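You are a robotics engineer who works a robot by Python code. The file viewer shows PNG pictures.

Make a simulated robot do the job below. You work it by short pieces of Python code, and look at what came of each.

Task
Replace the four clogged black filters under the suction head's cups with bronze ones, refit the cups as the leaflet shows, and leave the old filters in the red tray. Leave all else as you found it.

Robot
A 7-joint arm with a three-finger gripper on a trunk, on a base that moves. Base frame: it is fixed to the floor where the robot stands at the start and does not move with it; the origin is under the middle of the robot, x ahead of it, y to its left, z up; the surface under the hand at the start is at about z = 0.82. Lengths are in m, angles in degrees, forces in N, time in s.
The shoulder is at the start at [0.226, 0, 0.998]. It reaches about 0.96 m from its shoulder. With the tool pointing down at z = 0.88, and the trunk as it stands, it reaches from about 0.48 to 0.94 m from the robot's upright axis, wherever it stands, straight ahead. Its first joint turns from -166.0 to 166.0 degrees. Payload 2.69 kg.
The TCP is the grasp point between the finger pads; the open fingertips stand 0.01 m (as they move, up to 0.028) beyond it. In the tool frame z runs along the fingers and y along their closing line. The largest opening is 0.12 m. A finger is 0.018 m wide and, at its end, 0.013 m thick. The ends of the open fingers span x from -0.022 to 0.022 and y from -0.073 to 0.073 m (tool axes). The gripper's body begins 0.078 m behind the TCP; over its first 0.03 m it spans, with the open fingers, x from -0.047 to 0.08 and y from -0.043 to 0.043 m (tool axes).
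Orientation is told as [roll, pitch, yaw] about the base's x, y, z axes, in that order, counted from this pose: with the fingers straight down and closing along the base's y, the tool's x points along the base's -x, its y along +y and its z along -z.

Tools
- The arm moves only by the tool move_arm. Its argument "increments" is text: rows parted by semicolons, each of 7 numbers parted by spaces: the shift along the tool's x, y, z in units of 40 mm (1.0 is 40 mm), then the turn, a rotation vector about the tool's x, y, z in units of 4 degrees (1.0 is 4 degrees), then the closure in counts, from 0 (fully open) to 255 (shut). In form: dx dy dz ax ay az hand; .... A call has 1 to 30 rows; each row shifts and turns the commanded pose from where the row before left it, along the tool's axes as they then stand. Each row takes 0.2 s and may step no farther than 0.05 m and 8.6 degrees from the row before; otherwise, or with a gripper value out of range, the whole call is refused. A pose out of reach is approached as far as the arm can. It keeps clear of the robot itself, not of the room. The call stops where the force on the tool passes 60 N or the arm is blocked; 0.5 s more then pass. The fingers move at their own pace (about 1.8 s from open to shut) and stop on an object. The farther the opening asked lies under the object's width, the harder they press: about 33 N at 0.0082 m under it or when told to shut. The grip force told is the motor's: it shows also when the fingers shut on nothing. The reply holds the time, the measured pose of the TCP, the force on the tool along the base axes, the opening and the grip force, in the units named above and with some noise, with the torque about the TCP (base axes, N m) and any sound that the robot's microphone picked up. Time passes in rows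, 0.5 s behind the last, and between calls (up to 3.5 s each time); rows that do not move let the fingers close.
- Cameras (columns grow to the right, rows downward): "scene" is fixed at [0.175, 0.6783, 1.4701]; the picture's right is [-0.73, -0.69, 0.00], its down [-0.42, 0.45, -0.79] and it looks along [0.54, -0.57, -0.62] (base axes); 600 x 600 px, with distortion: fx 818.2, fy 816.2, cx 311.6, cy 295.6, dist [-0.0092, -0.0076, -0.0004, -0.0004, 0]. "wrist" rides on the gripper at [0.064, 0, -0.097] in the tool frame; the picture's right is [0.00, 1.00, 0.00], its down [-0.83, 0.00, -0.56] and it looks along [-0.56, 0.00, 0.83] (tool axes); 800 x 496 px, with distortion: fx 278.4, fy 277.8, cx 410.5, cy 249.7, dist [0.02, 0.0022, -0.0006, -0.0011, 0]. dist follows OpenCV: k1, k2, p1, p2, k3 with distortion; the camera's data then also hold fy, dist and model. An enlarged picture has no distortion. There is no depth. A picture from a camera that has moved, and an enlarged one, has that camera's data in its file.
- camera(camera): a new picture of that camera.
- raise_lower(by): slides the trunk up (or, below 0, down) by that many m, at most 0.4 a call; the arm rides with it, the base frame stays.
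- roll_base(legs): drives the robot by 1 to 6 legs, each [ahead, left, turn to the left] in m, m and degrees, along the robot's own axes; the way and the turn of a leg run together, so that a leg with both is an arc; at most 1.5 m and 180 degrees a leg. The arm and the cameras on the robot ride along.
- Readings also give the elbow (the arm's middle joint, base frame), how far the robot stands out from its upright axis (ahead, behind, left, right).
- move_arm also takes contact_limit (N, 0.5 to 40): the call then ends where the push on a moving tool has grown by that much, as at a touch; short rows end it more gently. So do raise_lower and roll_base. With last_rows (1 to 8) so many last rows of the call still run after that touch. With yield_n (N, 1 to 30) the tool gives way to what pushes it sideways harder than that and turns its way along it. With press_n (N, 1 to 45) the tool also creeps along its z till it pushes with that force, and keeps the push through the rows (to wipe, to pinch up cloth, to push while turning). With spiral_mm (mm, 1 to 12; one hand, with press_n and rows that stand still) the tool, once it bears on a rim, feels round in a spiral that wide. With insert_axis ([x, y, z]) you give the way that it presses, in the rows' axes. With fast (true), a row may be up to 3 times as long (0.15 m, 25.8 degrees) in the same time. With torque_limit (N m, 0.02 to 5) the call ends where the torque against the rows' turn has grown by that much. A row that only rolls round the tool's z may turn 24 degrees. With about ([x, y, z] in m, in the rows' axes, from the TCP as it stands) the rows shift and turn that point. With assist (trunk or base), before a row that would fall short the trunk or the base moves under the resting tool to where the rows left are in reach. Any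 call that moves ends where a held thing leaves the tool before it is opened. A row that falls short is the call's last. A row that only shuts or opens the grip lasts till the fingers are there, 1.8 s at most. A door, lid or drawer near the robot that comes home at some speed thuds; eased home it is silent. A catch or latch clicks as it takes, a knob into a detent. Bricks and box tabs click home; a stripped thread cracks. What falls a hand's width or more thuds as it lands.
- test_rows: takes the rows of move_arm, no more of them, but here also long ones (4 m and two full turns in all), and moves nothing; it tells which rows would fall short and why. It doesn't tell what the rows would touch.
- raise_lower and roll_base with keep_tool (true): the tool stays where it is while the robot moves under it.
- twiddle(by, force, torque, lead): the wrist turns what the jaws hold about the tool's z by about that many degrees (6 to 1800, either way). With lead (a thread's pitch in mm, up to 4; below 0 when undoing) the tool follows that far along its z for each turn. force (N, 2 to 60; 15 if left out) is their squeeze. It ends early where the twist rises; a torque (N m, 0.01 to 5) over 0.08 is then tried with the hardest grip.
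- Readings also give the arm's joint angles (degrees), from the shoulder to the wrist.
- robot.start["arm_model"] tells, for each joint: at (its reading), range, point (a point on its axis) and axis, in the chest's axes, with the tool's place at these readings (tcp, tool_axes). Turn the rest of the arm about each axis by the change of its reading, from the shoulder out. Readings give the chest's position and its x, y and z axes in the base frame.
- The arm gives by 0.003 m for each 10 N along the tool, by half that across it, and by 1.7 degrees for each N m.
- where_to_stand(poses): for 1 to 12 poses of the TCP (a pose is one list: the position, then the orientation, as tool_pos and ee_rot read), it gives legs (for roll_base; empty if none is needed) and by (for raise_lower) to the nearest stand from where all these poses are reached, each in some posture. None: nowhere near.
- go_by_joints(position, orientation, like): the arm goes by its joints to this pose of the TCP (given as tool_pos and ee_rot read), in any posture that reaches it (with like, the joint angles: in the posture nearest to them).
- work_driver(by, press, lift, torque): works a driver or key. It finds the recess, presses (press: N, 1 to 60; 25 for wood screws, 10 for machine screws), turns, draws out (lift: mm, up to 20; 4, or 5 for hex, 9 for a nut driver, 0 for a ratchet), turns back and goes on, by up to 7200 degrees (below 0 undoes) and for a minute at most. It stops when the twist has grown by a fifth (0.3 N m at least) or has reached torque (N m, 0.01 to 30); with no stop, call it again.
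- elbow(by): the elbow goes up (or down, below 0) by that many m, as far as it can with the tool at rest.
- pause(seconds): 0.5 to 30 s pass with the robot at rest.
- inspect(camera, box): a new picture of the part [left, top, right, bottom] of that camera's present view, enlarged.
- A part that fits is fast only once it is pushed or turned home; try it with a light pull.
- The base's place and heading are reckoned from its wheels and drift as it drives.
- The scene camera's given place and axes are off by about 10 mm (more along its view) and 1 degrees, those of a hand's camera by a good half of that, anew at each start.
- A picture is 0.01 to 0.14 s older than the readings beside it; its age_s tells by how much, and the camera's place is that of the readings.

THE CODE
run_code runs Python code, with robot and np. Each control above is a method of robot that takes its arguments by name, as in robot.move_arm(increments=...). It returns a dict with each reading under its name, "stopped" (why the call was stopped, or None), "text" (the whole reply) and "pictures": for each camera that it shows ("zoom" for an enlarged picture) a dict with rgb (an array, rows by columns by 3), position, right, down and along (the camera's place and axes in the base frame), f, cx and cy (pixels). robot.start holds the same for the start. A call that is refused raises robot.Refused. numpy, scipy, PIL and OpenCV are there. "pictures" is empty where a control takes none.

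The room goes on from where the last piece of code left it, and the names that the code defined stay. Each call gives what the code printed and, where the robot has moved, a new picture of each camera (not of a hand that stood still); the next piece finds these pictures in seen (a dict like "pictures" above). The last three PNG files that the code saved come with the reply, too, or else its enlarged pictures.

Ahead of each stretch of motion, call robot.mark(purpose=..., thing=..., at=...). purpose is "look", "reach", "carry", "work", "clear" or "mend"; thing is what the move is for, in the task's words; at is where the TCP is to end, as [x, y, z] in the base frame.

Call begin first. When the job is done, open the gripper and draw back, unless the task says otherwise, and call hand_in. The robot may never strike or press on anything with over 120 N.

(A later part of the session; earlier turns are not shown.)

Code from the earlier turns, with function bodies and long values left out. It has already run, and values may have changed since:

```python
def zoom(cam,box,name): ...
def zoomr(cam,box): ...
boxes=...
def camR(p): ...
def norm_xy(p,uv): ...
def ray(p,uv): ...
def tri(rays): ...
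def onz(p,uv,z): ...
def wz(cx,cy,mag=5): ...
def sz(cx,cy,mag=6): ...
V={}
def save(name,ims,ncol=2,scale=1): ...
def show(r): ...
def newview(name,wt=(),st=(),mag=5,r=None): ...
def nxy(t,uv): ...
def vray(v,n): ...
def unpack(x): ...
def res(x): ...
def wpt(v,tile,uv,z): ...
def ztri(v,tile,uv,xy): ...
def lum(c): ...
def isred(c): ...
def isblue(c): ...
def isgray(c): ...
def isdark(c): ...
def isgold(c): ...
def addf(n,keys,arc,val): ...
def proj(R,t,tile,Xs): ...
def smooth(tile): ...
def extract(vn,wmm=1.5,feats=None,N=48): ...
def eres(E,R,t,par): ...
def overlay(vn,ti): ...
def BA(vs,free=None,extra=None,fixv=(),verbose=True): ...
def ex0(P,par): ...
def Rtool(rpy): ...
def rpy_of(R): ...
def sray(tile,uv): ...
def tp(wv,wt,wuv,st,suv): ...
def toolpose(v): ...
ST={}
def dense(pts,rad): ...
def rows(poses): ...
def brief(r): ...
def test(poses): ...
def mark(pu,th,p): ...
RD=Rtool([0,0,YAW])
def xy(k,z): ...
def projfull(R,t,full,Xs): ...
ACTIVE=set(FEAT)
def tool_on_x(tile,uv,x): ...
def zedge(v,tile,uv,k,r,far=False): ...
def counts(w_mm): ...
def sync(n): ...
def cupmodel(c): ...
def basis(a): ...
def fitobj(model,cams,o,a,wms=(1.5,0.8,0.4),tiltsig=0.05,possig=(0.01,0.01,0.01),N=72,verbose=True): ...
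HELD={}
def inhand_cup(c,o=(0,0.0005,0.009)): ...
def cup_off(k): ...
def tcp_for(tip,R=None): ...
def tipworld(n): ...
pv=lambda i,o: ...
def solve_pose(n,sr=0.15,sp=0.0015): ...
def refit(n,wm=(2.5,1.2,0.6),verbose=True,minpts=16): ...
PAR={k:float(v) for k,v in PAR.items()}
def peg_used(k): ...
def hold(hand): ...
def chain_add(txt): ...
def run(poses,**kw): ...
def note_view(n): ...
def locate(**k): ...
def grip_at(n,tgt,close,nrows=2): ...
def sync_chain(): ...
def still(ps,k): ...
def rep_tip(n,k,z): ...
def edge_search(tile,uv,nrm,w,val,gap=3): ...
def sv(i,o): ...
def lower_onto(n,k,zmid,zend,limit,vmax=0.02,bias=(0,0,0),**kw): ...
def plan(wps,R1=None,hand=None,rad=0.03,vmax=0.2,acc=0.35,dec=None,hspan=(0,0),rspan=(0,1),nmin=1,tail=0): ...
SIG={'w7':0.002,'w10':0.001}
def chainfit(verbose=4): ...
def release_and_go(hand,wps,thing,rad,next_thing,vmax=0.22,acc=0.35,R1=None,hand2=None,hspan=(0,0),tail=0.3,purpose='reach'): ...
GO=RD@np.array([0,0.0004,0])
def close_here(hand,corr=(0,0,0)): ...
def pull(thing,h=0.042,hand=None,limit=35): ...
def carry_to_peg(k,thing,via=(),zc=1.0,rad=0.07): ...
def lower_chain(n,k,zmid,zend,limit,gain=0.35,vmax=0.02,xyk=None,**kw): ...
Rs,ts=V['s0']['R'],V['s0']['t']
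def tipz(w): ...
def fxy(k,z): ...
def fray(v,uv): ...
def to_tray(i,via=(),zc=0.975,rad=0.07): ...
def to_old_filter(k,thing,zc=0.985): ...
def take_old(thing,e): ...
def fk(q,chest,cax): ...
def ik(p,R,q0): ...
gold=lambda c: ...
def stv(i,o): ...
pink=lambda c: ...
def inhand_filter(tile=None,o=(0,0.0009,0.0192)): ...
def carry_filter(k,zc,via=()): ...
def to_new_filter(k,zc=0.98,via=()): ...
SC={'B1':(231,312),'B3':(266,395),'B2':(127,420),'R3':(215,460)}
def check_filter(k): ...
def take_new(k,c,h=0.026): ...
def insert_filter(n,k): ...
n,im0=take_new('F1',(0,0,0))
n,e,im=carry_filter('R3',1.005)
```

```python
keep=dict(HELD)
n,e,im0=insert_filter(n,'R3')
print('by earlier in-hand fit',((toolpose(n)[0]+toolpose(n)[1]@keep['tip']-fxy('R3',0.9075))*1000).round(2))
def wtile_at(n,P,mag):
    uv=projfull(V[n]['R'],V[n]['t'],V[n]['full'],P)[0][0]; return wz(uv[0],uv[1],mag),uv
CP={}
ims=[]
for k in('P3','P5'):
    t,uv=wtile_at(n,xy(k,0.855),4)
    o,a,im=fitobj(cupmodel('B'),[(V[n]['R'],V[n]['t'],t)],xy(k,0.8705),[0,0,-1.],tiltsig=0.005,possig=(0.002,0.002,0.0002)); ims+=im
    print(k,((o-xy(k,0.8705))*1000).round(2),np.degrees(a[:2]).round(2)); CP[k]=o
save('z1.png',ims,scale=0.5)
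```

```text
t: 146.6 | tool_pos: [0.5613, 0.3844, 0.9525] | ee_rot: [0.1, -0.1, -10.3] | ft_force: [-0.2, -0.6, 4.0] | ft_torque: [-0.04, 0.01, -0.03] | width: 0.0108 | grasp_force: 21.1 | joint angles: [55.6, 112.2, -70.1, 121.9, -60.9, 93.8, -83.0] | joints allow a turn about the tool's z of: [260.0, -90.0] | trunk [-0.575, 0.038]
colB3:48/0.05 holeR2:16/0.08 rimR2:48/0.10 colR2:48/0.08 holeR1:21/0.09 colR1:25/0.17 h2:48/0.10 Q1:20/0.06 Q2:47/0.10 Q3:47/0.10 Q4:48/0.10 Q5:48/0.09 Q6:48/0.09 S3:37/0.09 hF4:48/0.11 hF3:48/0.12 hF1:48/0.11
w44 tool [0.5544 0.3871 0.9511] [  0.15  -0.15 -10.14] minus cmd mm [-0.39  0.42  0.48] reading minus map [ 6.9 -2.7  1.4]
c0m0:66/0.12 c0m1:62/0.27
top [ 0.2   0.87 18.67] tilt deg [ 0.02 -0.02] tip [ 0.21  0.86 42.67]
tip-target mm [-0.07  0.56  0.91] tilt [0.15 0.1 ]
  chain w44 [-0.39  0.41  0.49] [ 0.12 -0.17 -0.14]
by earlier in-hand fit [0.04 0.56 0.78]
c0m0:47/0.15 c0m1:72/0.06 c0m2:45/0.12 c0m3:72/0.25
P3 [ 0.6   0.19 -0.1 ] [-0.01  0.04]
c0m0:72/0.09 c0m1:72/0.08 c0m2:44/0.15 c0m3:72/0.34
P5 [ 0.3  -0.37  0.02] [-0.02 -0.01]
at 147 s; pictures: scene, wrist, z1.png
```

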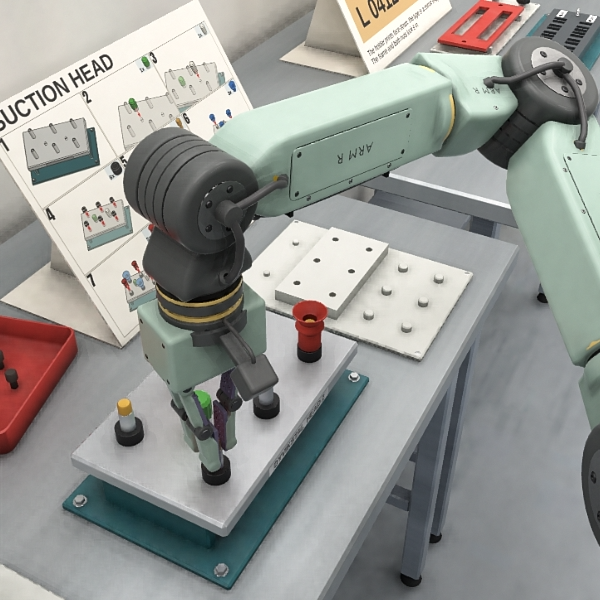

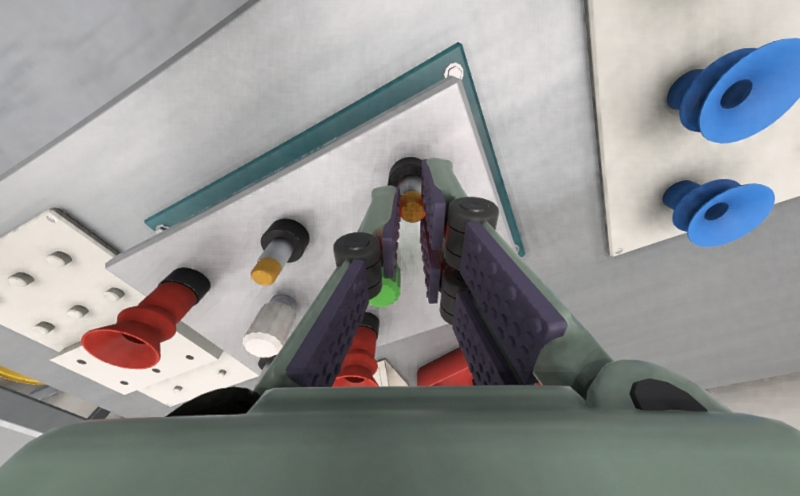

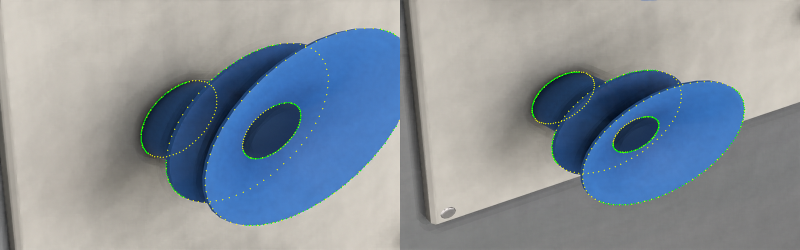

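```python
ZP=0.8795
CP['P1']=xy('P1',0.8705)+[-0.0005,0.0004,0]; CP['P2']=xy('P2',0.8705)+[0.0007,0.0006,0]
def at(P,z): return np.r_[P[:2],z]
def to_parked(k,c,thing,prev,hand0,zc=0.985,r0=0.025):
    g=at(CP[k],ZP)-GO
    r=release_and_go(hand0,[zc,at(g,zc-0.01),g],prev,[r0,0.06],thing,hand2=counts(63 if c=='B' else 50),hspan=(0.12,0))
    n=locate(maxt=4); SIG[n]=0.002
    im=inhand_cup(c)
    print('elbow',r['elbow']); chainfit(1)
    return n,im
n,im=to_parked('P5','B','blue cup on its parking peg','bronze filter in its stem',counts(26))
im2=check_filter('R3')
save('z1.png',[im,im2],scale=0.6)
```

```text
t: 147.6 | tool_pos: [0.5613, 0.3844, 0.9524] | ee_rot: [0.0, -0.1, -10.3] | ft_force: [-0.9, 0.2, 0.1] | mean force: [-0.16, 0.1, 0.03] | ft_torque: [-0.01, -0.03, 0.02] | width: 0.0259 | grasp_force: 0.1 | joint angles: [55.6, 112.2, -70.1, 121.9, -60.9, 93.9, -83.0] | joints allow a turn about the tool's z of: [260.0, -90.0] | trunk [-0.575, 0.038]
t: 150.7 | tool_pos: [0.6368, 0.6038, 0.8773] | ee_rot: [-0.2, 0.2, 16.1] | ft_force: [-0.2, -0.3, 0.6] | ft_torque: [0.0, 0.0, -0.01] | width: 0.0627 | grasp_force: 0.1 | joint angles: [16.1, 104.5, -88.1, 87.0, -75.5, 92.7, -109.1] | joints allow a turn about the tool's z of: [290.0, -60.0] | trunk [-0.575, 0.038]
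S3:26/0.15 S4:42/0.22
w45 tool [0.631  0.6059 0.8777] [-0.11  0.13 16.14] minus cmd mm [ 0.44  0.   -1.84] reading minus map [ 5.8 -2.1 -0.4]
c0m0:72/0.15 c0m1:55/0.14 c0m2:52/0.13
rim [0.35 0.67 7.07] tilt deg [ 0.1  -0.07] bottom [ 0.42  0.62 52.07]
elbow [0.5882, 0.2472, 1.0854]
  chain w45 [ 0.45  0.   -1.81] [-0.14  0.09  0.18]
c0m0:72/0.17 c0m1:72/0.15
R3 filter top minus seated (mm) [ 0.5   0.23 -0.5 ]
at 151 s; pictures: scene, wrist, z1.png
```

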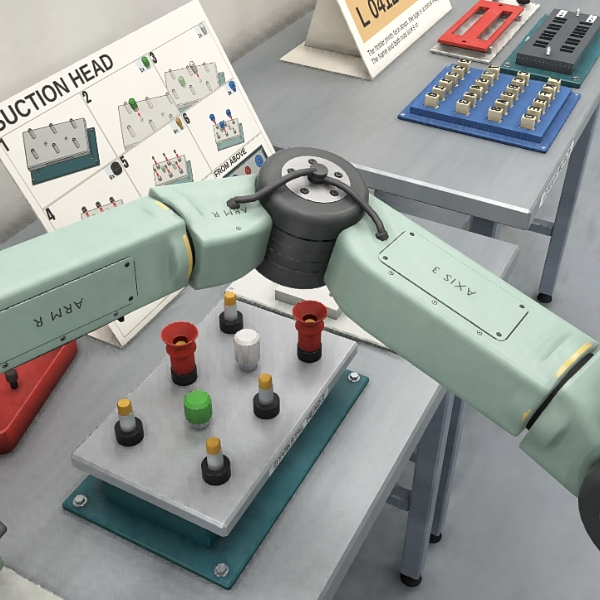

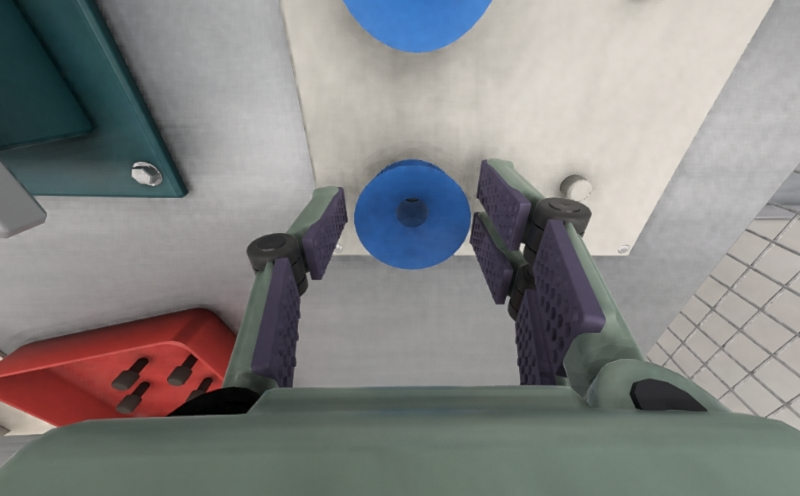

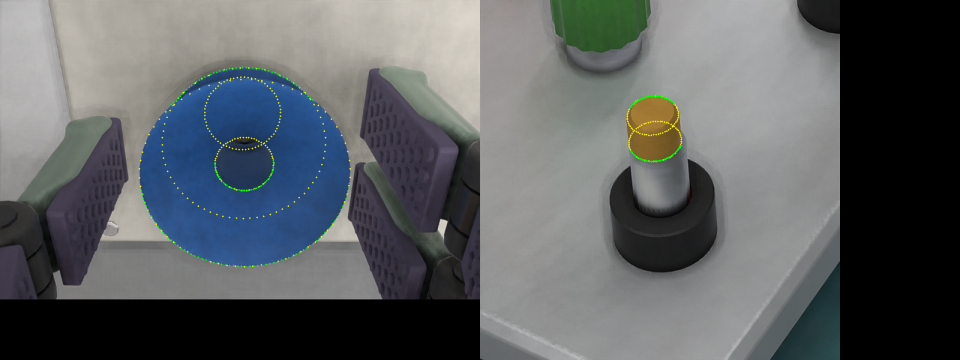

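```python
def fetch_cup(c,k,thing,zc,via=(),corr=(0,0,0)):
    r=close_here(counts(37 if c=='B' else 24),corr=corr)
    assert (0.046<r['width']<0.051 if c=='B' else 0.032<r['width']<0.036) and np.linalg.norm(r['ft_force'])<10
    im=inhand_cup(c,HELD['o'])
    assert np.degrees(np.hypot(*HELD['a'][:2]))<2
    sync_chain()
    tgt=tcp_for(fxy(k,0.9360))
    ps=plan([at(ST['p'],zc)]+list(via)+[at(tgt,zc),tgt],RD,rad=[0.07]+[0.05]*len(via)+[0.022],vmax=0.2,acc=0.2,dec=0.3,tail=0.35)
    mark('carry',thing,tcp_for(fxy(k,0.9018)))
    r=run(ps)
    n=locate(maxt=6); SIG[n]=0.001
    im=inhand_cup(c,HELD['o']); e=rep_tip(n,'c'+k,0.9315); chainfit(1)
    return n,e,im
n,e,im=fetch_cup('B','B1','blue cup onto the back-right stem',1.018)
ACTIVE.add('P5')
s_=sz(231,290)
save('z1.png',[im,s_],scale=0.8)
```

```text
t: 151.7 | tool_pos: [0.6368, 0.6038, 0.8773] | ee_rot: [-0.2, 0.2, 16.1] | ft_force: [0.4, 0.0, -0.8] | mean force: [0.06, -0.01, 0.13] | ft_torque: [-0.02, 0.03, -0.01] | width: 0.0477 | grasp_force: 31.0 | joint angles: [16.1, 104.5, -88.1, 87.0, -75.5, 92.7, -109.1] | joints allow a turn about the tool's z of: [290.0, -60.0] | trunk [-0.575, 0.038]
c0m0:72/0.15 c0m1:49/0.16 c0m2:53/0.17
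rim [0.35 0.68 7.05] tilt deg [0.07 0.11] bottom [ 0.41  0.77 52.05]
t: 156.2 | tool_pos: [0.7027, 0.2371, 0.9869] | ee_rot: [-0.1, 0.2, 16.2] | ft_force: [0.3, -0.5, -1.0] | ft_torque: [0.0, -0.02, -0.02] | width: 0.0477 | grasp_force: 31.3 | joint angles: [65.9, 107.3, -70.6, 99.7, -69.0, 105.4, -141.0] | joints allow a turn about the tool's z of: [100.0, -30.0] | trunk [-0.575, 0.038]
colB2:48/0.08 holeR1:37/0.08 rimR1:48/0.10 colR1:41/0.12 colB1:40/0.13 h1:48/0.10 h2:48/0.06 S3:38/0.16 hF4:48/0.08 hF2:48/0.12 hF3:48/0.07 hF1:48/0.08
w46 tool [0.6964 0.2397 0.9866] [-0.06  0.09 16.2 ] minus cmd mm [-0.48 -0.43 -1.45] reading minus map [ 6.3 -2.6  0.3]
c0m0:67/0.13 c0m1:72/0.09 c0m2:52/0.20
rim [0.38 0.71 7.  ] tilt deg [0.04 0.08] bottom [ 0.41  0.77 52.  ]
tip-target mm [-0.54 -0.52  3.1 ] tilt [-0.13 -0.02]
  chain w46 [-0.48 -0.43 -1.43] [-0.08  0.07  0.24]
at 156 s; pictures: scene, wrist, z1.png
```

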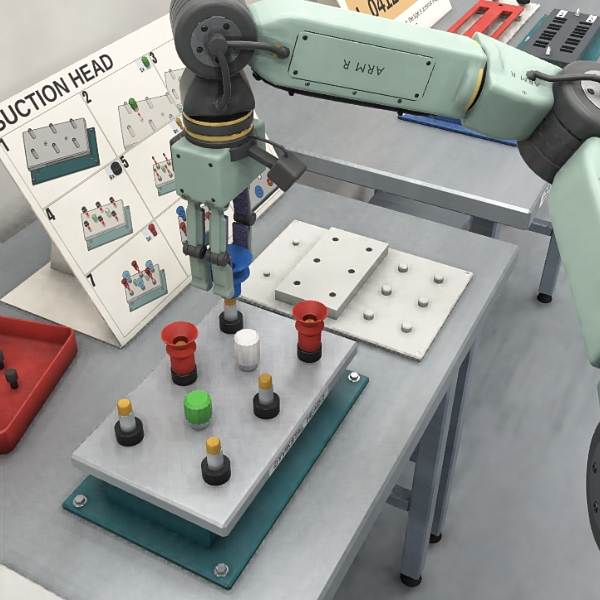

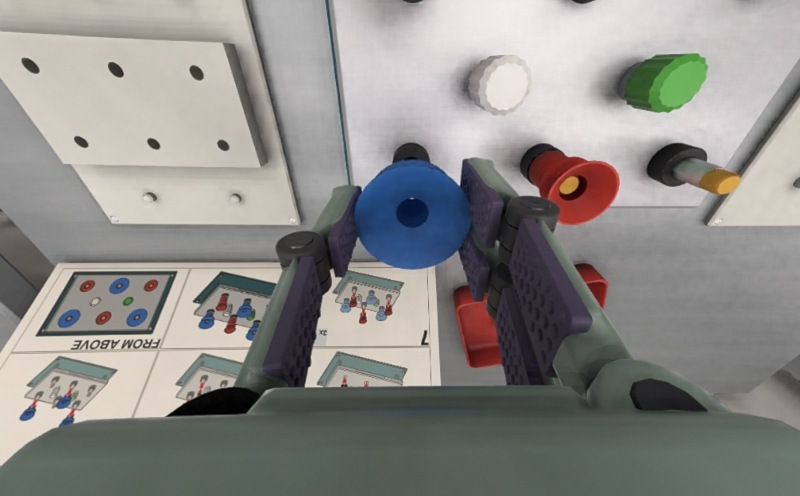

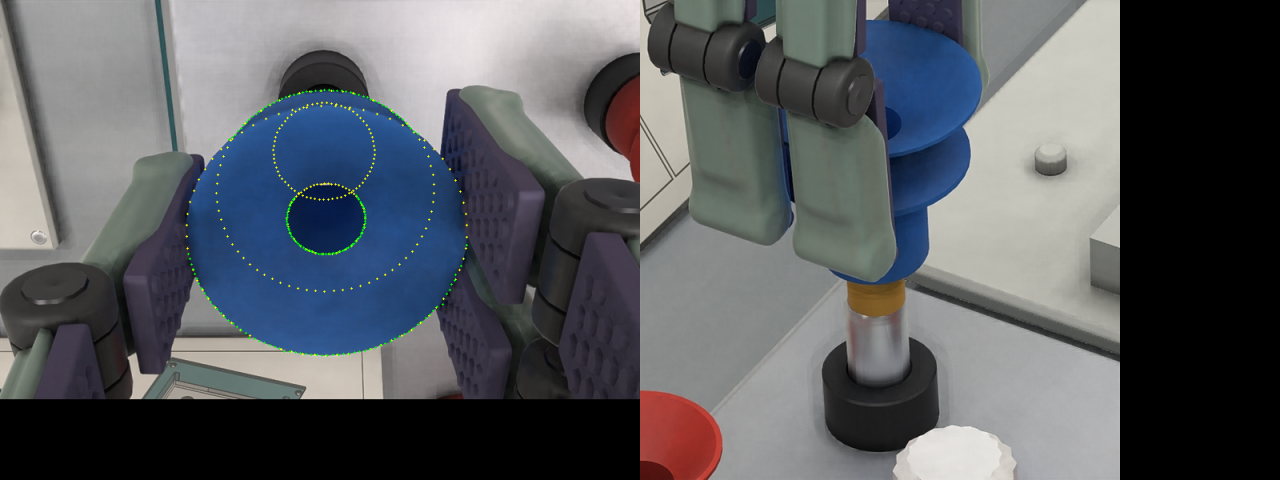

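```python
FT2=[(0.0006,0.00616,('far',60),lambda i,o:gold(i)&~gold(o)),(0.010,0.00636,('near',70),lambda i,o:gold(i)&~gold(o))]
def check_filter2(n,k):
    t,uv=wtile_at(n,fxy(k,0.926),6)
    o,a,ims=fitobj(FT2,[(Rs,ts,sz(*SC[k])),(V[n]['R'],V[n]['t'],t)],fxy(k,0.9315),[0,0,-1.],tiltsig=0.002,possig=(0.001,0.001,0.003))
    print(k,'filter top minus seated, two views (mm)',((o-fxy(k,0.9315))*1000).round(2))
check_filter2(n,'B2')
r=lower_chain(n,'cB1',0.9325,0.9010,8,gain=0.6,vmax=0.018)
keep=dict(HELD)
n=locate(maxt=5); SIG[n]=0.003
im=inhand_cup('B',HELD['o']); e=rep_tip(n,'cB1',0.9018); chainfit(1)
save('z1.png',[im,sz(231,300)],scale=0.8)
```

```text
c0m0:72/0.56 c0m1:71/0.50 c1m0:72/1.62 c1m1:65/0.33
B2 filter top minus seated, two views (mm) [ 0.38 -0.08  0.01]
t: 158.9 | tool_pos: [0.7025, 0.2381, 0.9542] | ee_rot: [-0.3, 0.1, 16.1] | ft_force: [0.6, -1.4, 5.3] | ft_torque: [-0.02, 0.03, 0.02] | width: 0.0477 | grasp_force: 31.3 | joint angles: [66.4, 104.8, -73.0, 102.7, -71.7, 102.9, -140.0] | joints allow a turn about the tool's z of: [120.0, -30.0] | heard: snap | trunk [-0.575, 0.038]
colB2:48/0.08 holeR1:39/0.12 rimR1:48/0.15 colR1:48/0.18 colB1:26/0.47 h1:48/0.15 h2:48/0.10 S3:41/0.23 hF4:48/0.13 hF2:48/0.18 hF3:48/0.07
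w47 tool [0.6967 0.2403 0.9538] [-0.22 -0.04 16.13] minus cmd mm [-0.46 -0.17 -0.1 ] reading minus map [ 5.8 -2.2  0.4]
c0m0:65/0.14 c0m1:56/0.09 c0m2:52/0.15
rim [0.35 0.72 7.04] tilt deg [ 0.09 -0.02] bottom [ 0.42  0.71 52.04]
tip-target mm [-0.04 -0.1  -0.08] tilt [ 0.02 -0.24]
  chain w47 [-0.46 -0.17 -0.1 ] [-0.2  -0.1   0.17]
at 159 s; pictures: scene, wrist, z1.png
```

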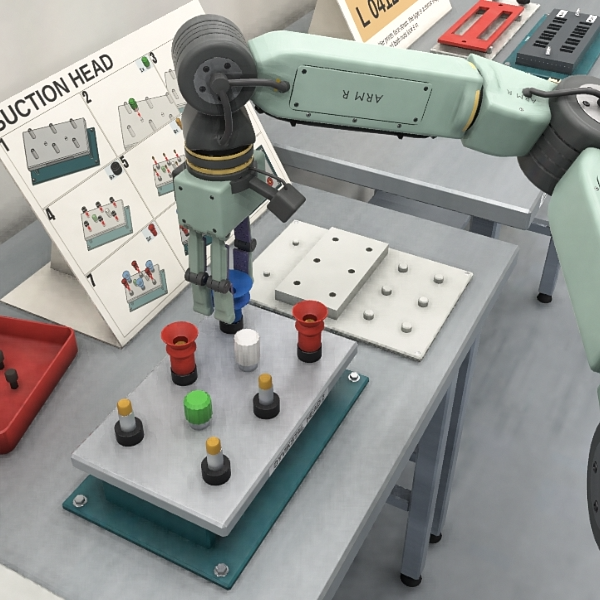

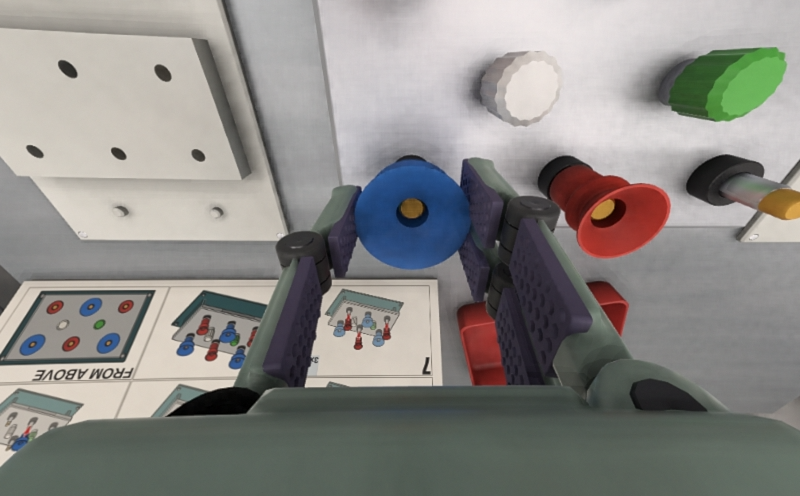

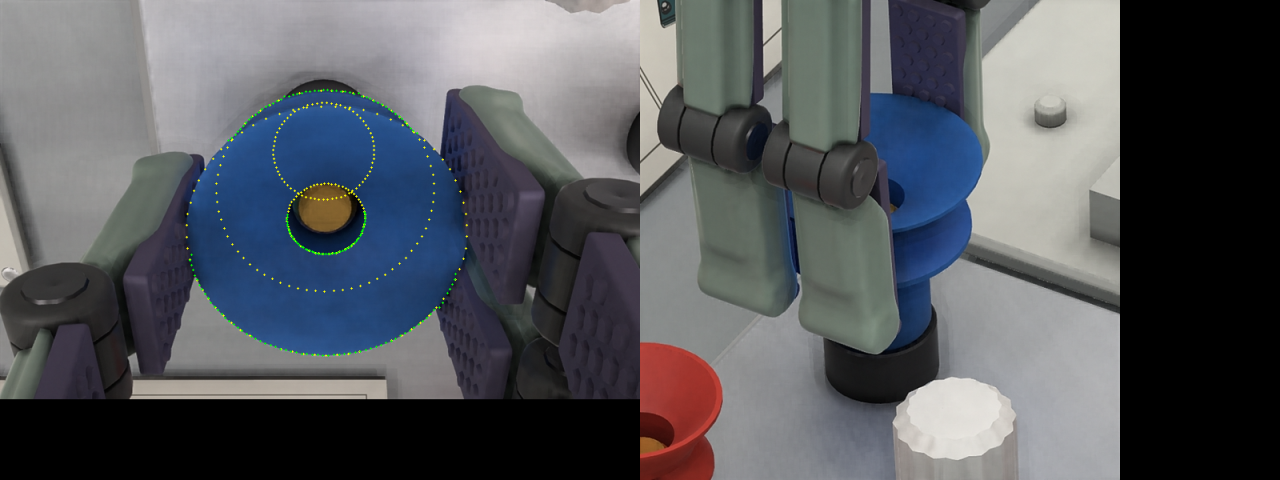

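```python
def tug(f0,thing):
    sync_chain(); p=ST['p'].copy(); d=(max(f0,0)+2.5)*0.0003
    mark('work',thing,p+[0,0,d])
    return run([(p+[0,0,d*0.6],ST['R'],ST['hand']),(p+[0,0,d],ST['R'],ST['hand'])])
r=tug(5.3,'blue cup: light pull to try its hold')
n=locate(maxt=4); SIG[n]=0.005
im=inhand_cup('B',HELD['o']); e=rep_tip(n,'cB1',0.9018); chainfit(1)
save('z1.png',[im],scale=0.4)
```

```text
t: 159.4 | tool_pos: [0.7026, 0.2381, 0.9542] | ee_rot: [-0.2, 0.2, 16.1] | ft_force: [-0.5, 0.7, -2.3] | ft_torque: [-0.05, -0.08, 0.01] | width: 0.0477 | grasp_force: 31.9 | joint angles: [66.4, 104.8, -73.0, 102.6, -71.6, 102.9, -140.1] | joints allow a turn about the tool's z of: [120.0, -30.0] | trunk [-0.575, 0.038]
colB2:48/0.13 holeR1:41/0.15 rimR1:48/0.14 colR1:45/0.15 colB1:26/0.45 h1:48/0.12 h2:48/0.11 hF4:48/0.14 hF2:48/0.16 hF3:48/0.09
w48 tool [0.6968 0.2402 0.9538] [-0.17  0.04 16.17] minus cmd mm [-0.38 -0.19 -2.44] reading minus map [ 5.8 -2.1  0.4]
c0m0:63/0.14 c0m1:55/0.11 c0m2:52/0.12
rim [0.34 0.71 7.04] tilt deg [0.11 0.03] bottom [ 0.43  0.74 52.04]
tip-target mm [-0.06 -0.08 -0.09] tilt [-0.1  -0.17]
  chain w48 [-0.38 -0.2  -2.44] [-0.17 -0.01  0.21]
at 159 s; pictures: scene, wrist, z1.png
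```

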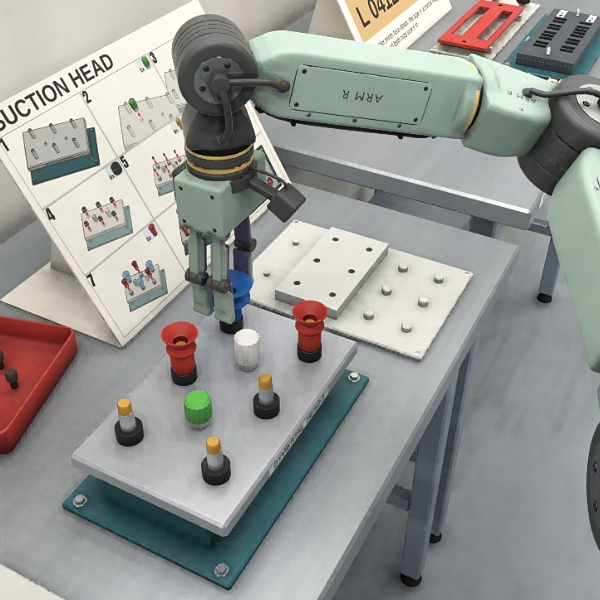

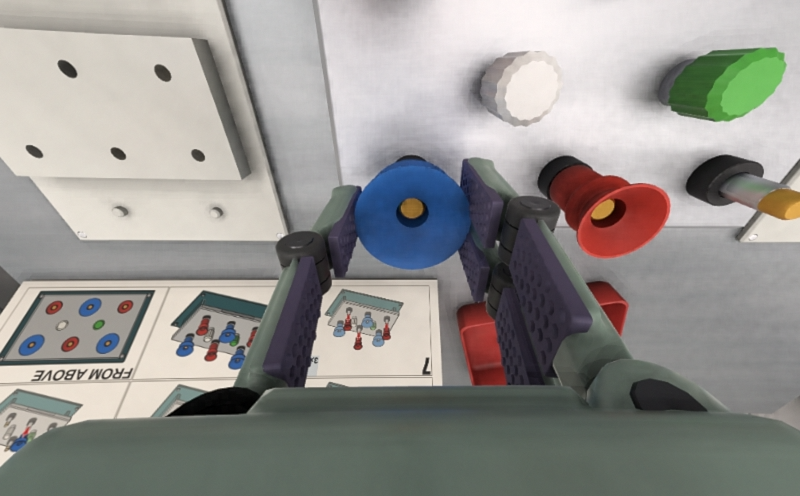

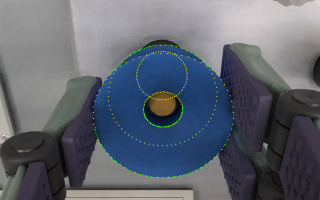

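```python
def cup_on(k):
    for f in('hole','rim'): ACTIVE.add(f+k)
def check_cup(k,n=None):
    c=k[0]; cams=[(Rs,ts,zoomr('scene',boxes[k]))]
    if n: cams.append((V[n]['R'],V[n]['t'],wtile_at(n,xy(k,0.93),4)[0]))
    o,a,ims=fitobj(cupmodel(c),cams,xy(k,PAR['zr'+c]),[0,0,-1.],tiltsig=0.02,possig=(0.001,0.001,0.003))
    print(k,'rim minus original (mm)',((o-xy(k,PAR['zr'+c]))*1000).round(2),'tilt',np.degrees(a[:2]).round(2)); return ims[0]
ZP=0.8805
n,im=to_parked('P3','B','blue cup on its parking peg','blue cup on its stem',counts(63),zc=1.003,r0=0.02)
cup_on('B1'); im2=check_cup('B1')
save('z1.png',[im,im2],scale=0.5)
```

```text
t: 160.2 | tool_pos: [0.7032, 0.2377, 0.9556] | ee_rot: [-0.3, 0.2, 16.1] | ft_force: [0.1, -0.3, -0.9] | mean force: [-0.02, -0.06, -0.73] | ft_torque: [0.0, 0.02, -0.05] | width: 0.0625 | grasp_force: 0.1 | joint angles: [66.4, 104.9, -72.9, 102.5, -71.5, 103.0, -140.1] | joints allow a turn about the tool's z of: [120.0, -30.0] | trunk [-0.575, 0.038]
t: 164.1 | tool_pos: [0.556, 0.5795, 0.878] | ee_rot: [-0.3, 0.2, 16.1] | ft_force: [0.1, 0.0, -0.3] | ft_torque: [-0.01, 0.02, 0.01] | width: 0.0625 | grasp_force: 0.0 | joint angles: [20.6, 108.2, -87.0, 103.9, -71.6, 88.7, -97.0] | joints allow a turn about the tool's z of: [270.0, -70.0] | trunk [-0.575, 0.038]
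P4:45/0.34 P5:46/0.52 S3:36/0.26
w49 tool [0.5498 0.5823 0.8781] [-0.27  0.09 16.14] minus cmd mm [ 0.56 -0.88 -2.42] reading minus map [ 6.2 -2.8 -0.1]
c0m0:72/0.18 c0m1:62/0.10 c0m2:52/0.19
rim [0.24 1.54 7.54] tilt deg [ 0.3  -0.07] bottom [ 0.48  1.48 52.54]
elbow [0.5807, 0.2183, 1.1136]
  chain w49 [ 0.56 -0.87 -2.39] [-0.28  0.01  0.18]
c0m0:20/0.18 c0m1:71/0.07 c0m2:43/0.10 c0m3:72/0.24
B1 rim minus original (mm) [-0.14  0.11  0.14] tilt [-0.06  0.05]
at 164 s; pictures: scene, wrist, z1.png
```

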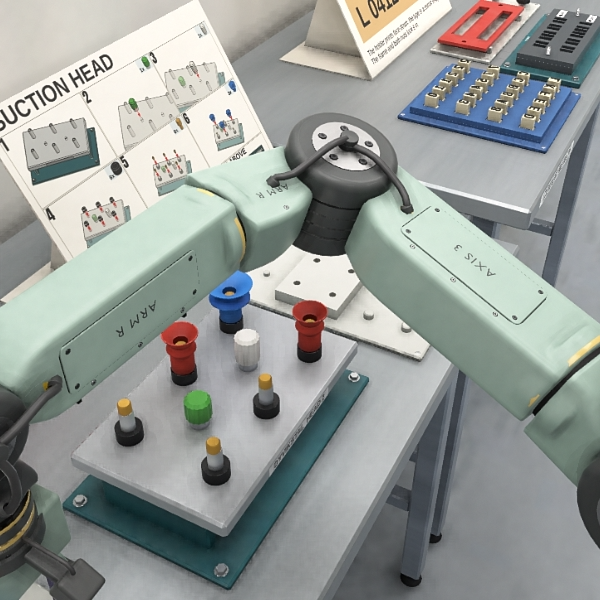

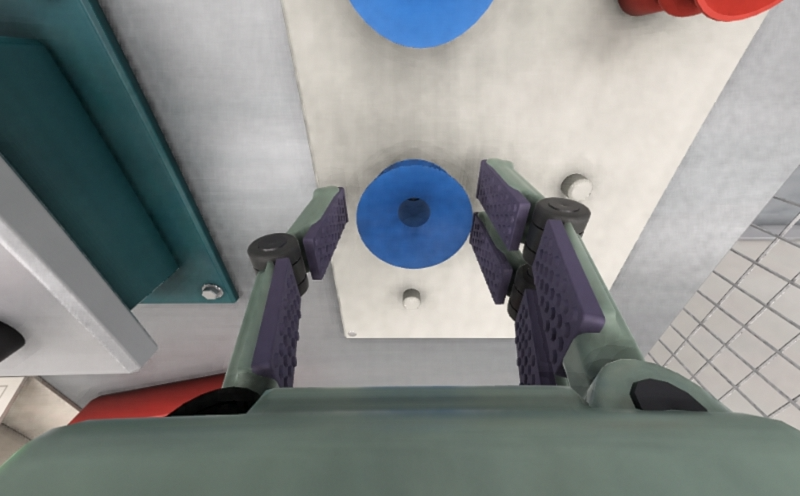

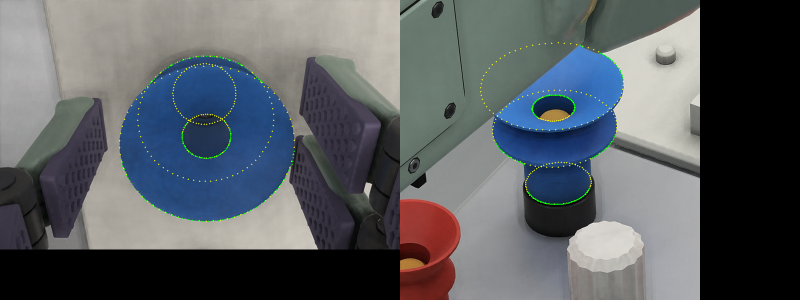

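```python
_cf=chainfit
BIAS=np.array([0,0,-0.0014])
def chainfit(verbose=4):
    p,R=_cf(verbose); return p+BIAS,R
n,e,im=fetch_cup('B','B2','blue cup onto the back-left stem',1.008,corr=(-0.0002,0.0005,0))
ACTIVE.add('P3')
save('z1.png',[im,sz(127,400)],scale=0.6)
```

```text
t: 165.2 | tool_pos: [0.5568, 0.5804, 0.8786] | ee_rot: [-0.3, 0.2, 16.1] | ft_force: [-0.1, 0.2, 0.4] | ft_torque: [-0.02, -0.01, -0.01] | width: 0.0476 | grasp_force: 29.2 | joint angles: [20.5, 108.2, -87.0, 103.9, -71.6, 88.7, -96.9] | joints allow a turn about the tool's z of: [270.0, -80.0] | trunk [-0.575, 0.038]
c0m0:71/0.13 c0m1:54/0.10 c0m2:52/0.25
rim [-0.11  0.74  7.36] tilt deg [0.21 0.01] bottom [ 0.06  0.74 52.36]
t: 168.7 | tool_pos: [0.6534, 0.4099, 0.988] | ee_rot: [-0.3, 0.1, 16.1] | ft_force: [-0.8, -0.5, 0.3] | ft_torque: [0.01, -0.02, 0.02] | width: 0.0476 | grasp_force: 29.5 | joint angles: [45.1, 110.0, -72.2, 101.0, -66.5, 102.8, -118.9] | joints allow a turn about the tool's z of: [290.0, -50.0] | trunk [-0.575, 0.038]
colB2:45/0.10 holeR1:37/0.14 rimR1:48/0.12 colR1:48/0.14 holeB1:34/0.05 rimB1:31/0.15 colB1:37/0.31 P4:43/0.19 P5:48/0.09 P6:48/0.08 S4:39/0.20
w50 tool [0.6467 0.4127 0.987 ] [-0.17  0.03 16.16] minus cmd mm [-0.36 -0.4  -1.37] reading minus map [ 6.7 -2.8  1. ]
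c0m0:70/0.15 c0m1:72/0.07 c0m2:52/0.21
rim [0.07 0.75 7.3 ] tilt deg [-0.42  0.06] bottom [-0.26  0.79 52.3 ]
tip-target mm [-0.06 -0.42  3.19] tilt [0.4  0.01]
  chain w50 [-0.35 -0.4  -2.72] [-0.16 -0.02  0.2 ]
at 169 s; pictures: scene, wrist, z1.png
```

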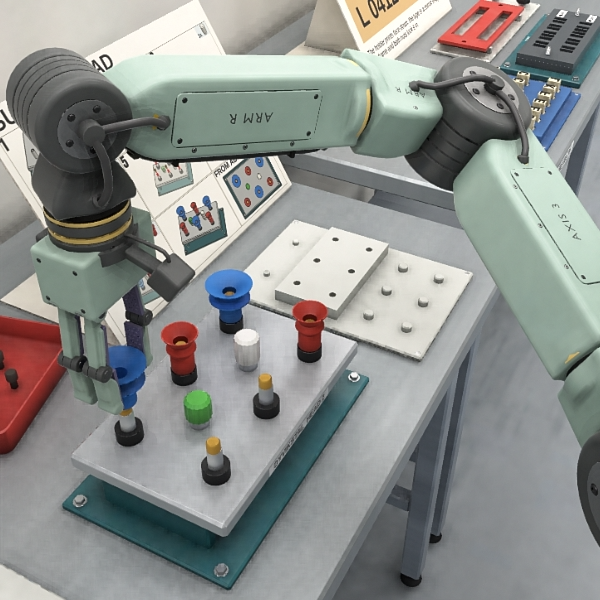

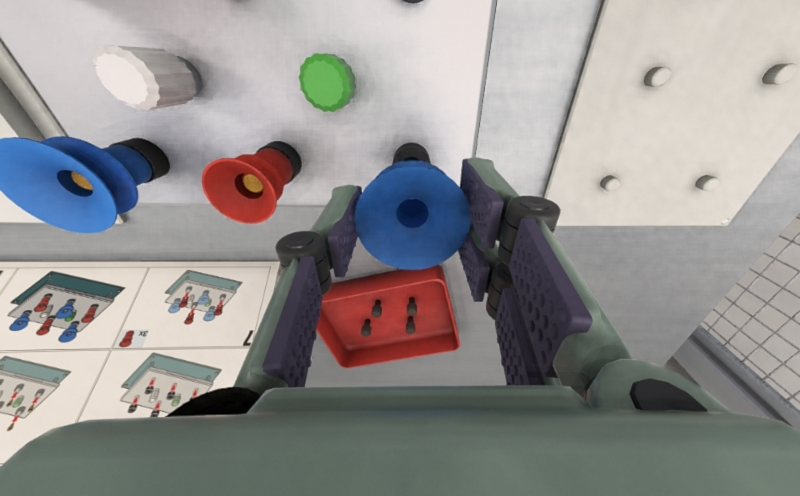

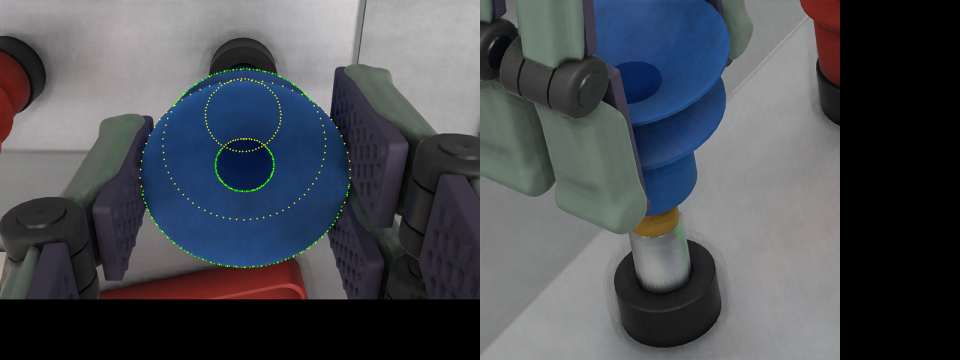

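```python
def seat_cup(n,k,name):
    r=lower_chain(n,'c'+k,0.9325,0.9010,9,gain=0.6,vmax=0.018)
    snapped='snap' in r['text']; f0=r['ft_force'][2]
    n=locate(maxt=5); SIG[n]=0.005
    im=inhand_cup(k[0],HELD['o']); e=rep_tip(n,'c'+k,0.9018)
    if snapped and abs(e[2])<0.0005:
        r=tug(f0,name+': light pull to try its hold')
        n=locate(maxt=4); SIG[n]=0.005; e=rep_tip(n,'c'+k,0.9018)
    return n,im
n,im=seat_cup(n,'B2','blue cup')
save('z1.png',[im,sz(127,405)],scale=0.6)
```

```text
t: 171.4 | tool_pos: [0.6535, 0.4106, 0.9551] | ee_rot: [-0.2, 0.1, 16.2] | ft_force: [1.2, 0.1, 2.3] | ft_torque: [-0.01, -0.05, 0.03] | width: 0.0476 | grasp_force: 29.9 | joint angles: [45.6, 107.5, -74.6, 103.9, -69.1, 100.2, -118.1] | joints allow a turn about the tool's z of: [290.0, -50.0] | heard: snap | trunk [-0.575, 0.038]
colB2:25/0.11 holeR1:37/0.15 rimR1:48/0.13 colR1:34/0.16 colB1:28/0.50 P3:48/0.17 P5:48/0.18 P6:48/0.12 S3:36/0.12 S4:40/0.21
w51 tool [0.6469 0.4131 0.9541] [-1.500e-01 -1.000e-02  1.618e+01] minus cmd mm [-0.11 -0.21 -0.03] reading minus map [ 6.6 -2.5  1. ]
c0m0:62/0.18 c0m1:54/0.07 c0m2:52/0.28
rim [-0.09  0.77  7.31] tilt deg [ 0.23 -0.04] bottom [ 0.09  0.74 52.31]
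tip-target mm [-0.18 -0.15 -0.05] tilt [-0.15 -0.25]
t: 171.8 | tool_pos: [0.6536, 0.4106, 0.9551] | ee_rot: [-0.3, 0.2, 16.2] | ft_force: [0.3, -0.5, 1.1] | ft_torque: [0.02, -0.05, -0.01] | width: 0.0476 | grasp_force: 29.6 | joint angles: [45.6, 107.5, -74.6, 103.9, -69.0, 100.3, -118.1] | joints allow a turn about the tool's z of: [290.0, -50.0] | trunk [-0.575, 0.038]
colB2:25/0.14 holeR1:36/0.08 rimR1:48/0.10 colR1:33/0.18 colB1:32/0.37 P5:48/0.12 P6:48/0.13 S3:35/0.19 S4:41/0.19
w52 tool [0.6469 0.4131 0.9541] [-0.18  0.03 16.2 ] minus cmd mm [-0.07 -0.19 -1.45] reading minus map [ 6.7 -2.5  1. ]
tip-target mm [-0.17 -0.17 -0.03] tilt [-0.18 -0.28]
at 172 s; pictures: scene, wrist, z1.png
```

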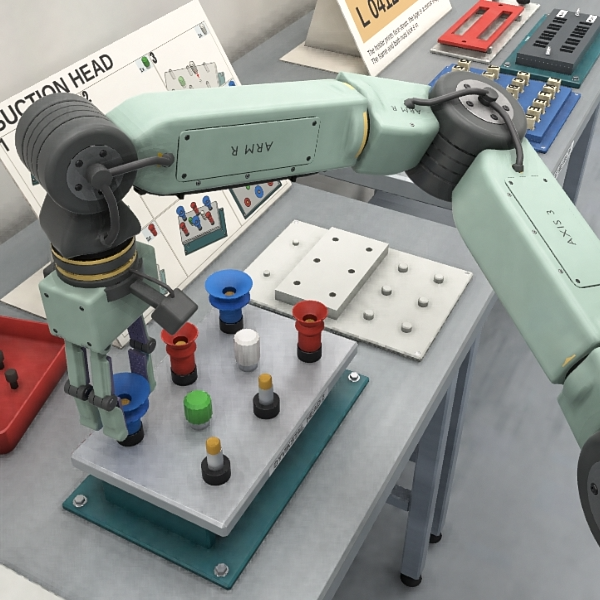

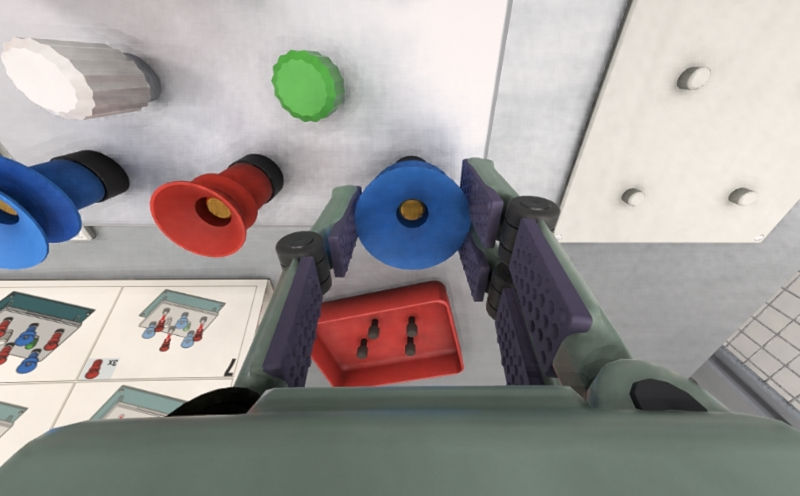

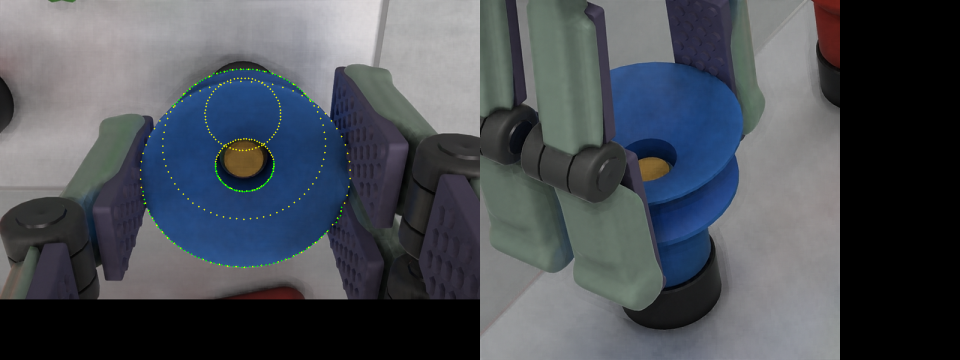

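```python
r=tug(2.5,'blue cup: light pull to try its hold')
n=locate(maxt=4); SIG[n]=0.005; e=rep_tip(n,'cB2',0.9018)
assert abs(e[2])<0.0004 and 'pop' not in r['text']
BIAS=np.array([0,0,-0.002])
n,im=to_parked('P1','B','blue cup on its parking peg','blue cup on its stem',counts(63),zc=1.003,r0=0.02)
cup_on('B2'); im2=check_cup('B2')
save('z1.png',[im,im2],scale=0.5)
```

```text
t: 172.4 | tool_pos: [0.6536, 0.4106, 0.9551] | ee_rot: [-0.3, 0.2, 16.2] | ft_force: [0.3, -0.7, -4.8] | ft_torque: [-0.01, 0.0, 0.01] | width: 0.0476 | grasp_force: 29.5 | joint angles: [45.6, 107.6, -74.6, 103.9, -69.0, 100.3, -118.1] | joints allow a turn about the tool's z of: [290.0, -50.0] | trunk [-0.575, 0.038]
colB2:25/0.15 holeR1:34/0.14 rimR1:48/0.14 colR1:32/0.21 colB1:24/0.52 P3:47/0.20 P5:47/0.30 P6:46/0.16 S3:37/0.22 S4:40/0.15
w53 tool [0.647  0.4131 0.9541] [-0.17  0.07 16.19] minus cmd mm [-0.02 -0.19 -2.94] reading minus map [ 6.6 -2.5  1. ]
tip-target mm [-0.17 -0.18 -0.02] tilt [-0.23 -0.29]
t: 173.6 | tool_pos: [0.6536, 0.4106, 0.9551] | ee_rot: [-0.3, 0.2, 16.2] | ft_force: [0.3, 0.0, -0.2] | mean force: [-0.16, -0.15, -0.31] | ft_torque: [0.01, 0.0, 0.0] | width: 0.0626 | grasp_force: 0.0 | joint angles: [45.6, 107.5, -74.6, 103.9, -69.0, 100.3, -118.1] | joints allow a turn about the tool's z of: [290.0, -50.0] | trunk [-0.575, 0.039]
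t: 176.8 | tool_pos: [0.4726, 0.5572, 0.8817] | ee_rot: [-0.3, 0.2, 16.1] | ft_force: [0.8, -0.7, -0.6] | ft_torque: [0.01, 0.0, 0.0] | width: 0.0626 | grasp_force: 0.2 | joint angles: [21.8, 108.5, -82.1, 117.5, -69.9, 88.5, -83.9] | joints allow a turn about the tool's z of: [260.0, -90.0] | trunk [-0.575, 0.039]
P3:48/0.14 P5:48/0.11 P6:48/0.09 S1:46/0.20 S2:42/0.36
w54 tool [0.4663 0.5602 0.8804] [-0.18  0.08 16.17] minus cmd mm [-0.03  0.16 -0.14] reading minus map [ 6.3 -3.   1.3]
c0m0:72/0.13 c0m1:71/0.11 c0m2:51/0.14
rim [-0.24  0.37  9.93] tilt deg [0.02 0.13] bottom [-0.22  0.47 54.93]
elbow [0.5769, 0.2116, 1.1141]
  chain w54 [-0.03  0.17 -2.12] [-0.19  0.02  0.21]

B2 rim minus original (mm) [0. 0. 0.] tilt [0. 0.]
at 177 s; pictures: scene, wrist, z1.png
```

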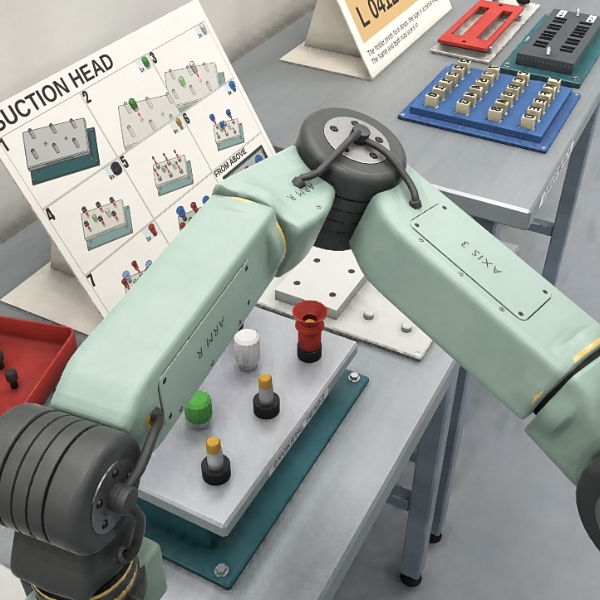

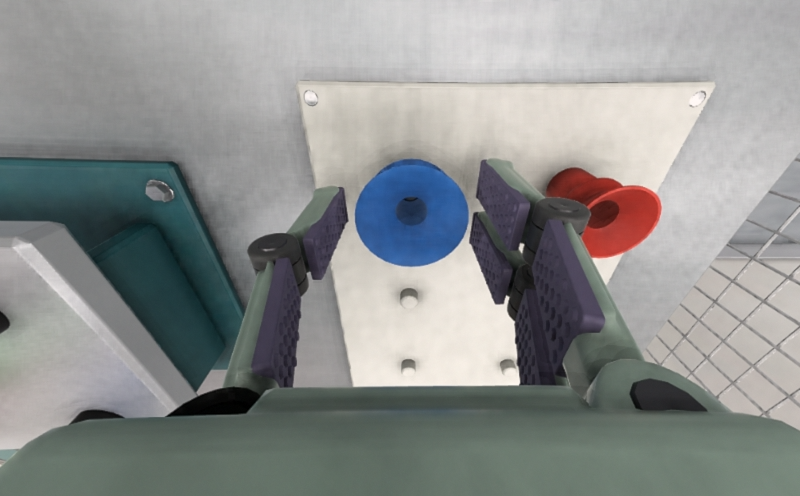

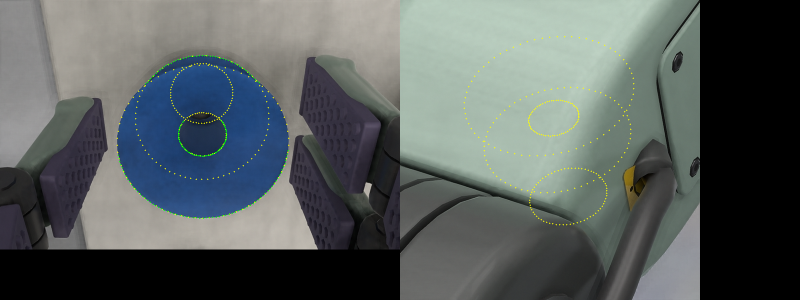

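```python
n,e,im=fetch_cup('B','B3','blue cup onto the front-middle stem',1.010)
ACTIVE.add('P1')
check_cup('B2'); check_filter2(n,'R3')
save('z1.png',[im,sz(266,375)],scale=0.6)
```

```text
t: 177.8 | tool_pos: [0.4726, 0.5573, 0.8818] | ee_rot: [-0.3, 0.2, 16.1] | ft_force: [0.5, -0.2, 0.9] | mean force: [0.1, 0.22, 0.41] | ft_torque: [0.0, 0.02, -0.02] | width: 0.0476 | grasp_force: 29.6 | joint angles: [21.8, 108.5, -82.1, 117.5, -69.9, 88.5, -83.9] | joints allow a turn about the tool's z of: [260.0, -90.0] | trunk [-0.575, 0.039]
c0m0:69/0.16 c0m1:52/0.15 c0m2:52/0.19
rim [-0.23  0.74  9.92] tilt deg [0.33 0.06] bottom [4.000e-02 7.900e-01 5.492e+01]
t: 181.7 | tool_pos: [0.5866, 0.2975, 0.9926] | ee_rot: [-0.2, 0.2, 16.2] | ft_force: [0.7, -0.3, -0.7] | ft_torque: [0.03, -0.04, 0.04] | width: 0.0476 | grasp_force: 30.1 | joint angles: [67.5, 109.0, -62.8, 119.0, -59.6, 103.0, -121.0] | joints allow a turn about the tool's z of: [40.0, -50.0] | trunk [-0.575, 0.039]
holeR2:36/0.09 rimR2:48/0.14 colR2:48/0.08 holeR1:35/0.06 rimR1:27/0.22 rimB1:16/0.19 h1:48/0.07 h2:48/0.05 P5:45/0.10 Q2:41/0.18 Q3:48/0.18 Q4:25/0.21 Q5:48/0.11 Q6:48/0.13 P6:48/0.09 S3:37/0.13 S4:38/0.21 hF4:48/0.07 hF2:48/0.06 hF3:48/0.04 hF1:48/0.07
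w55 tool [0.58   0.2998 0.9914] [-0.14  0.08 16.19] minus cmd mm [ 0.48 -0.45  0.47] reading minus map [ 6.6 -2.3  1.2]
c0m0:68/0.18 c0m1:72/0.06 c0m2:51/0.28
rim [-0.08  0.76  9.93] tilt deg [-0.59  0.03] bottom [-0.55  0.78 54.93]
tip-target mm [ 1.   -0.45  4.96] tilt [0.52 0.04]
  chain w55 [ 0.47 -0.44 -1.51] [-0.16  0.04  0.23]
c0m0:72/0.11 c0m1:67/0.07 c0m2:43/0.17 c0m3:72/0.21
B2 rim minus original (mm) [ 0.03 -0.01 -0.03] tilt [ 0.04 -0.02]
c0m0:72/0.20 c0m1:72/0.13 c1m0:72/0.15 c1m1:72/0.62
R3 filter top minus seated, two views (mm) [ 0.21  0.46 -0.07]
at 182 s; pictures: scene, wrist, z1.png
```

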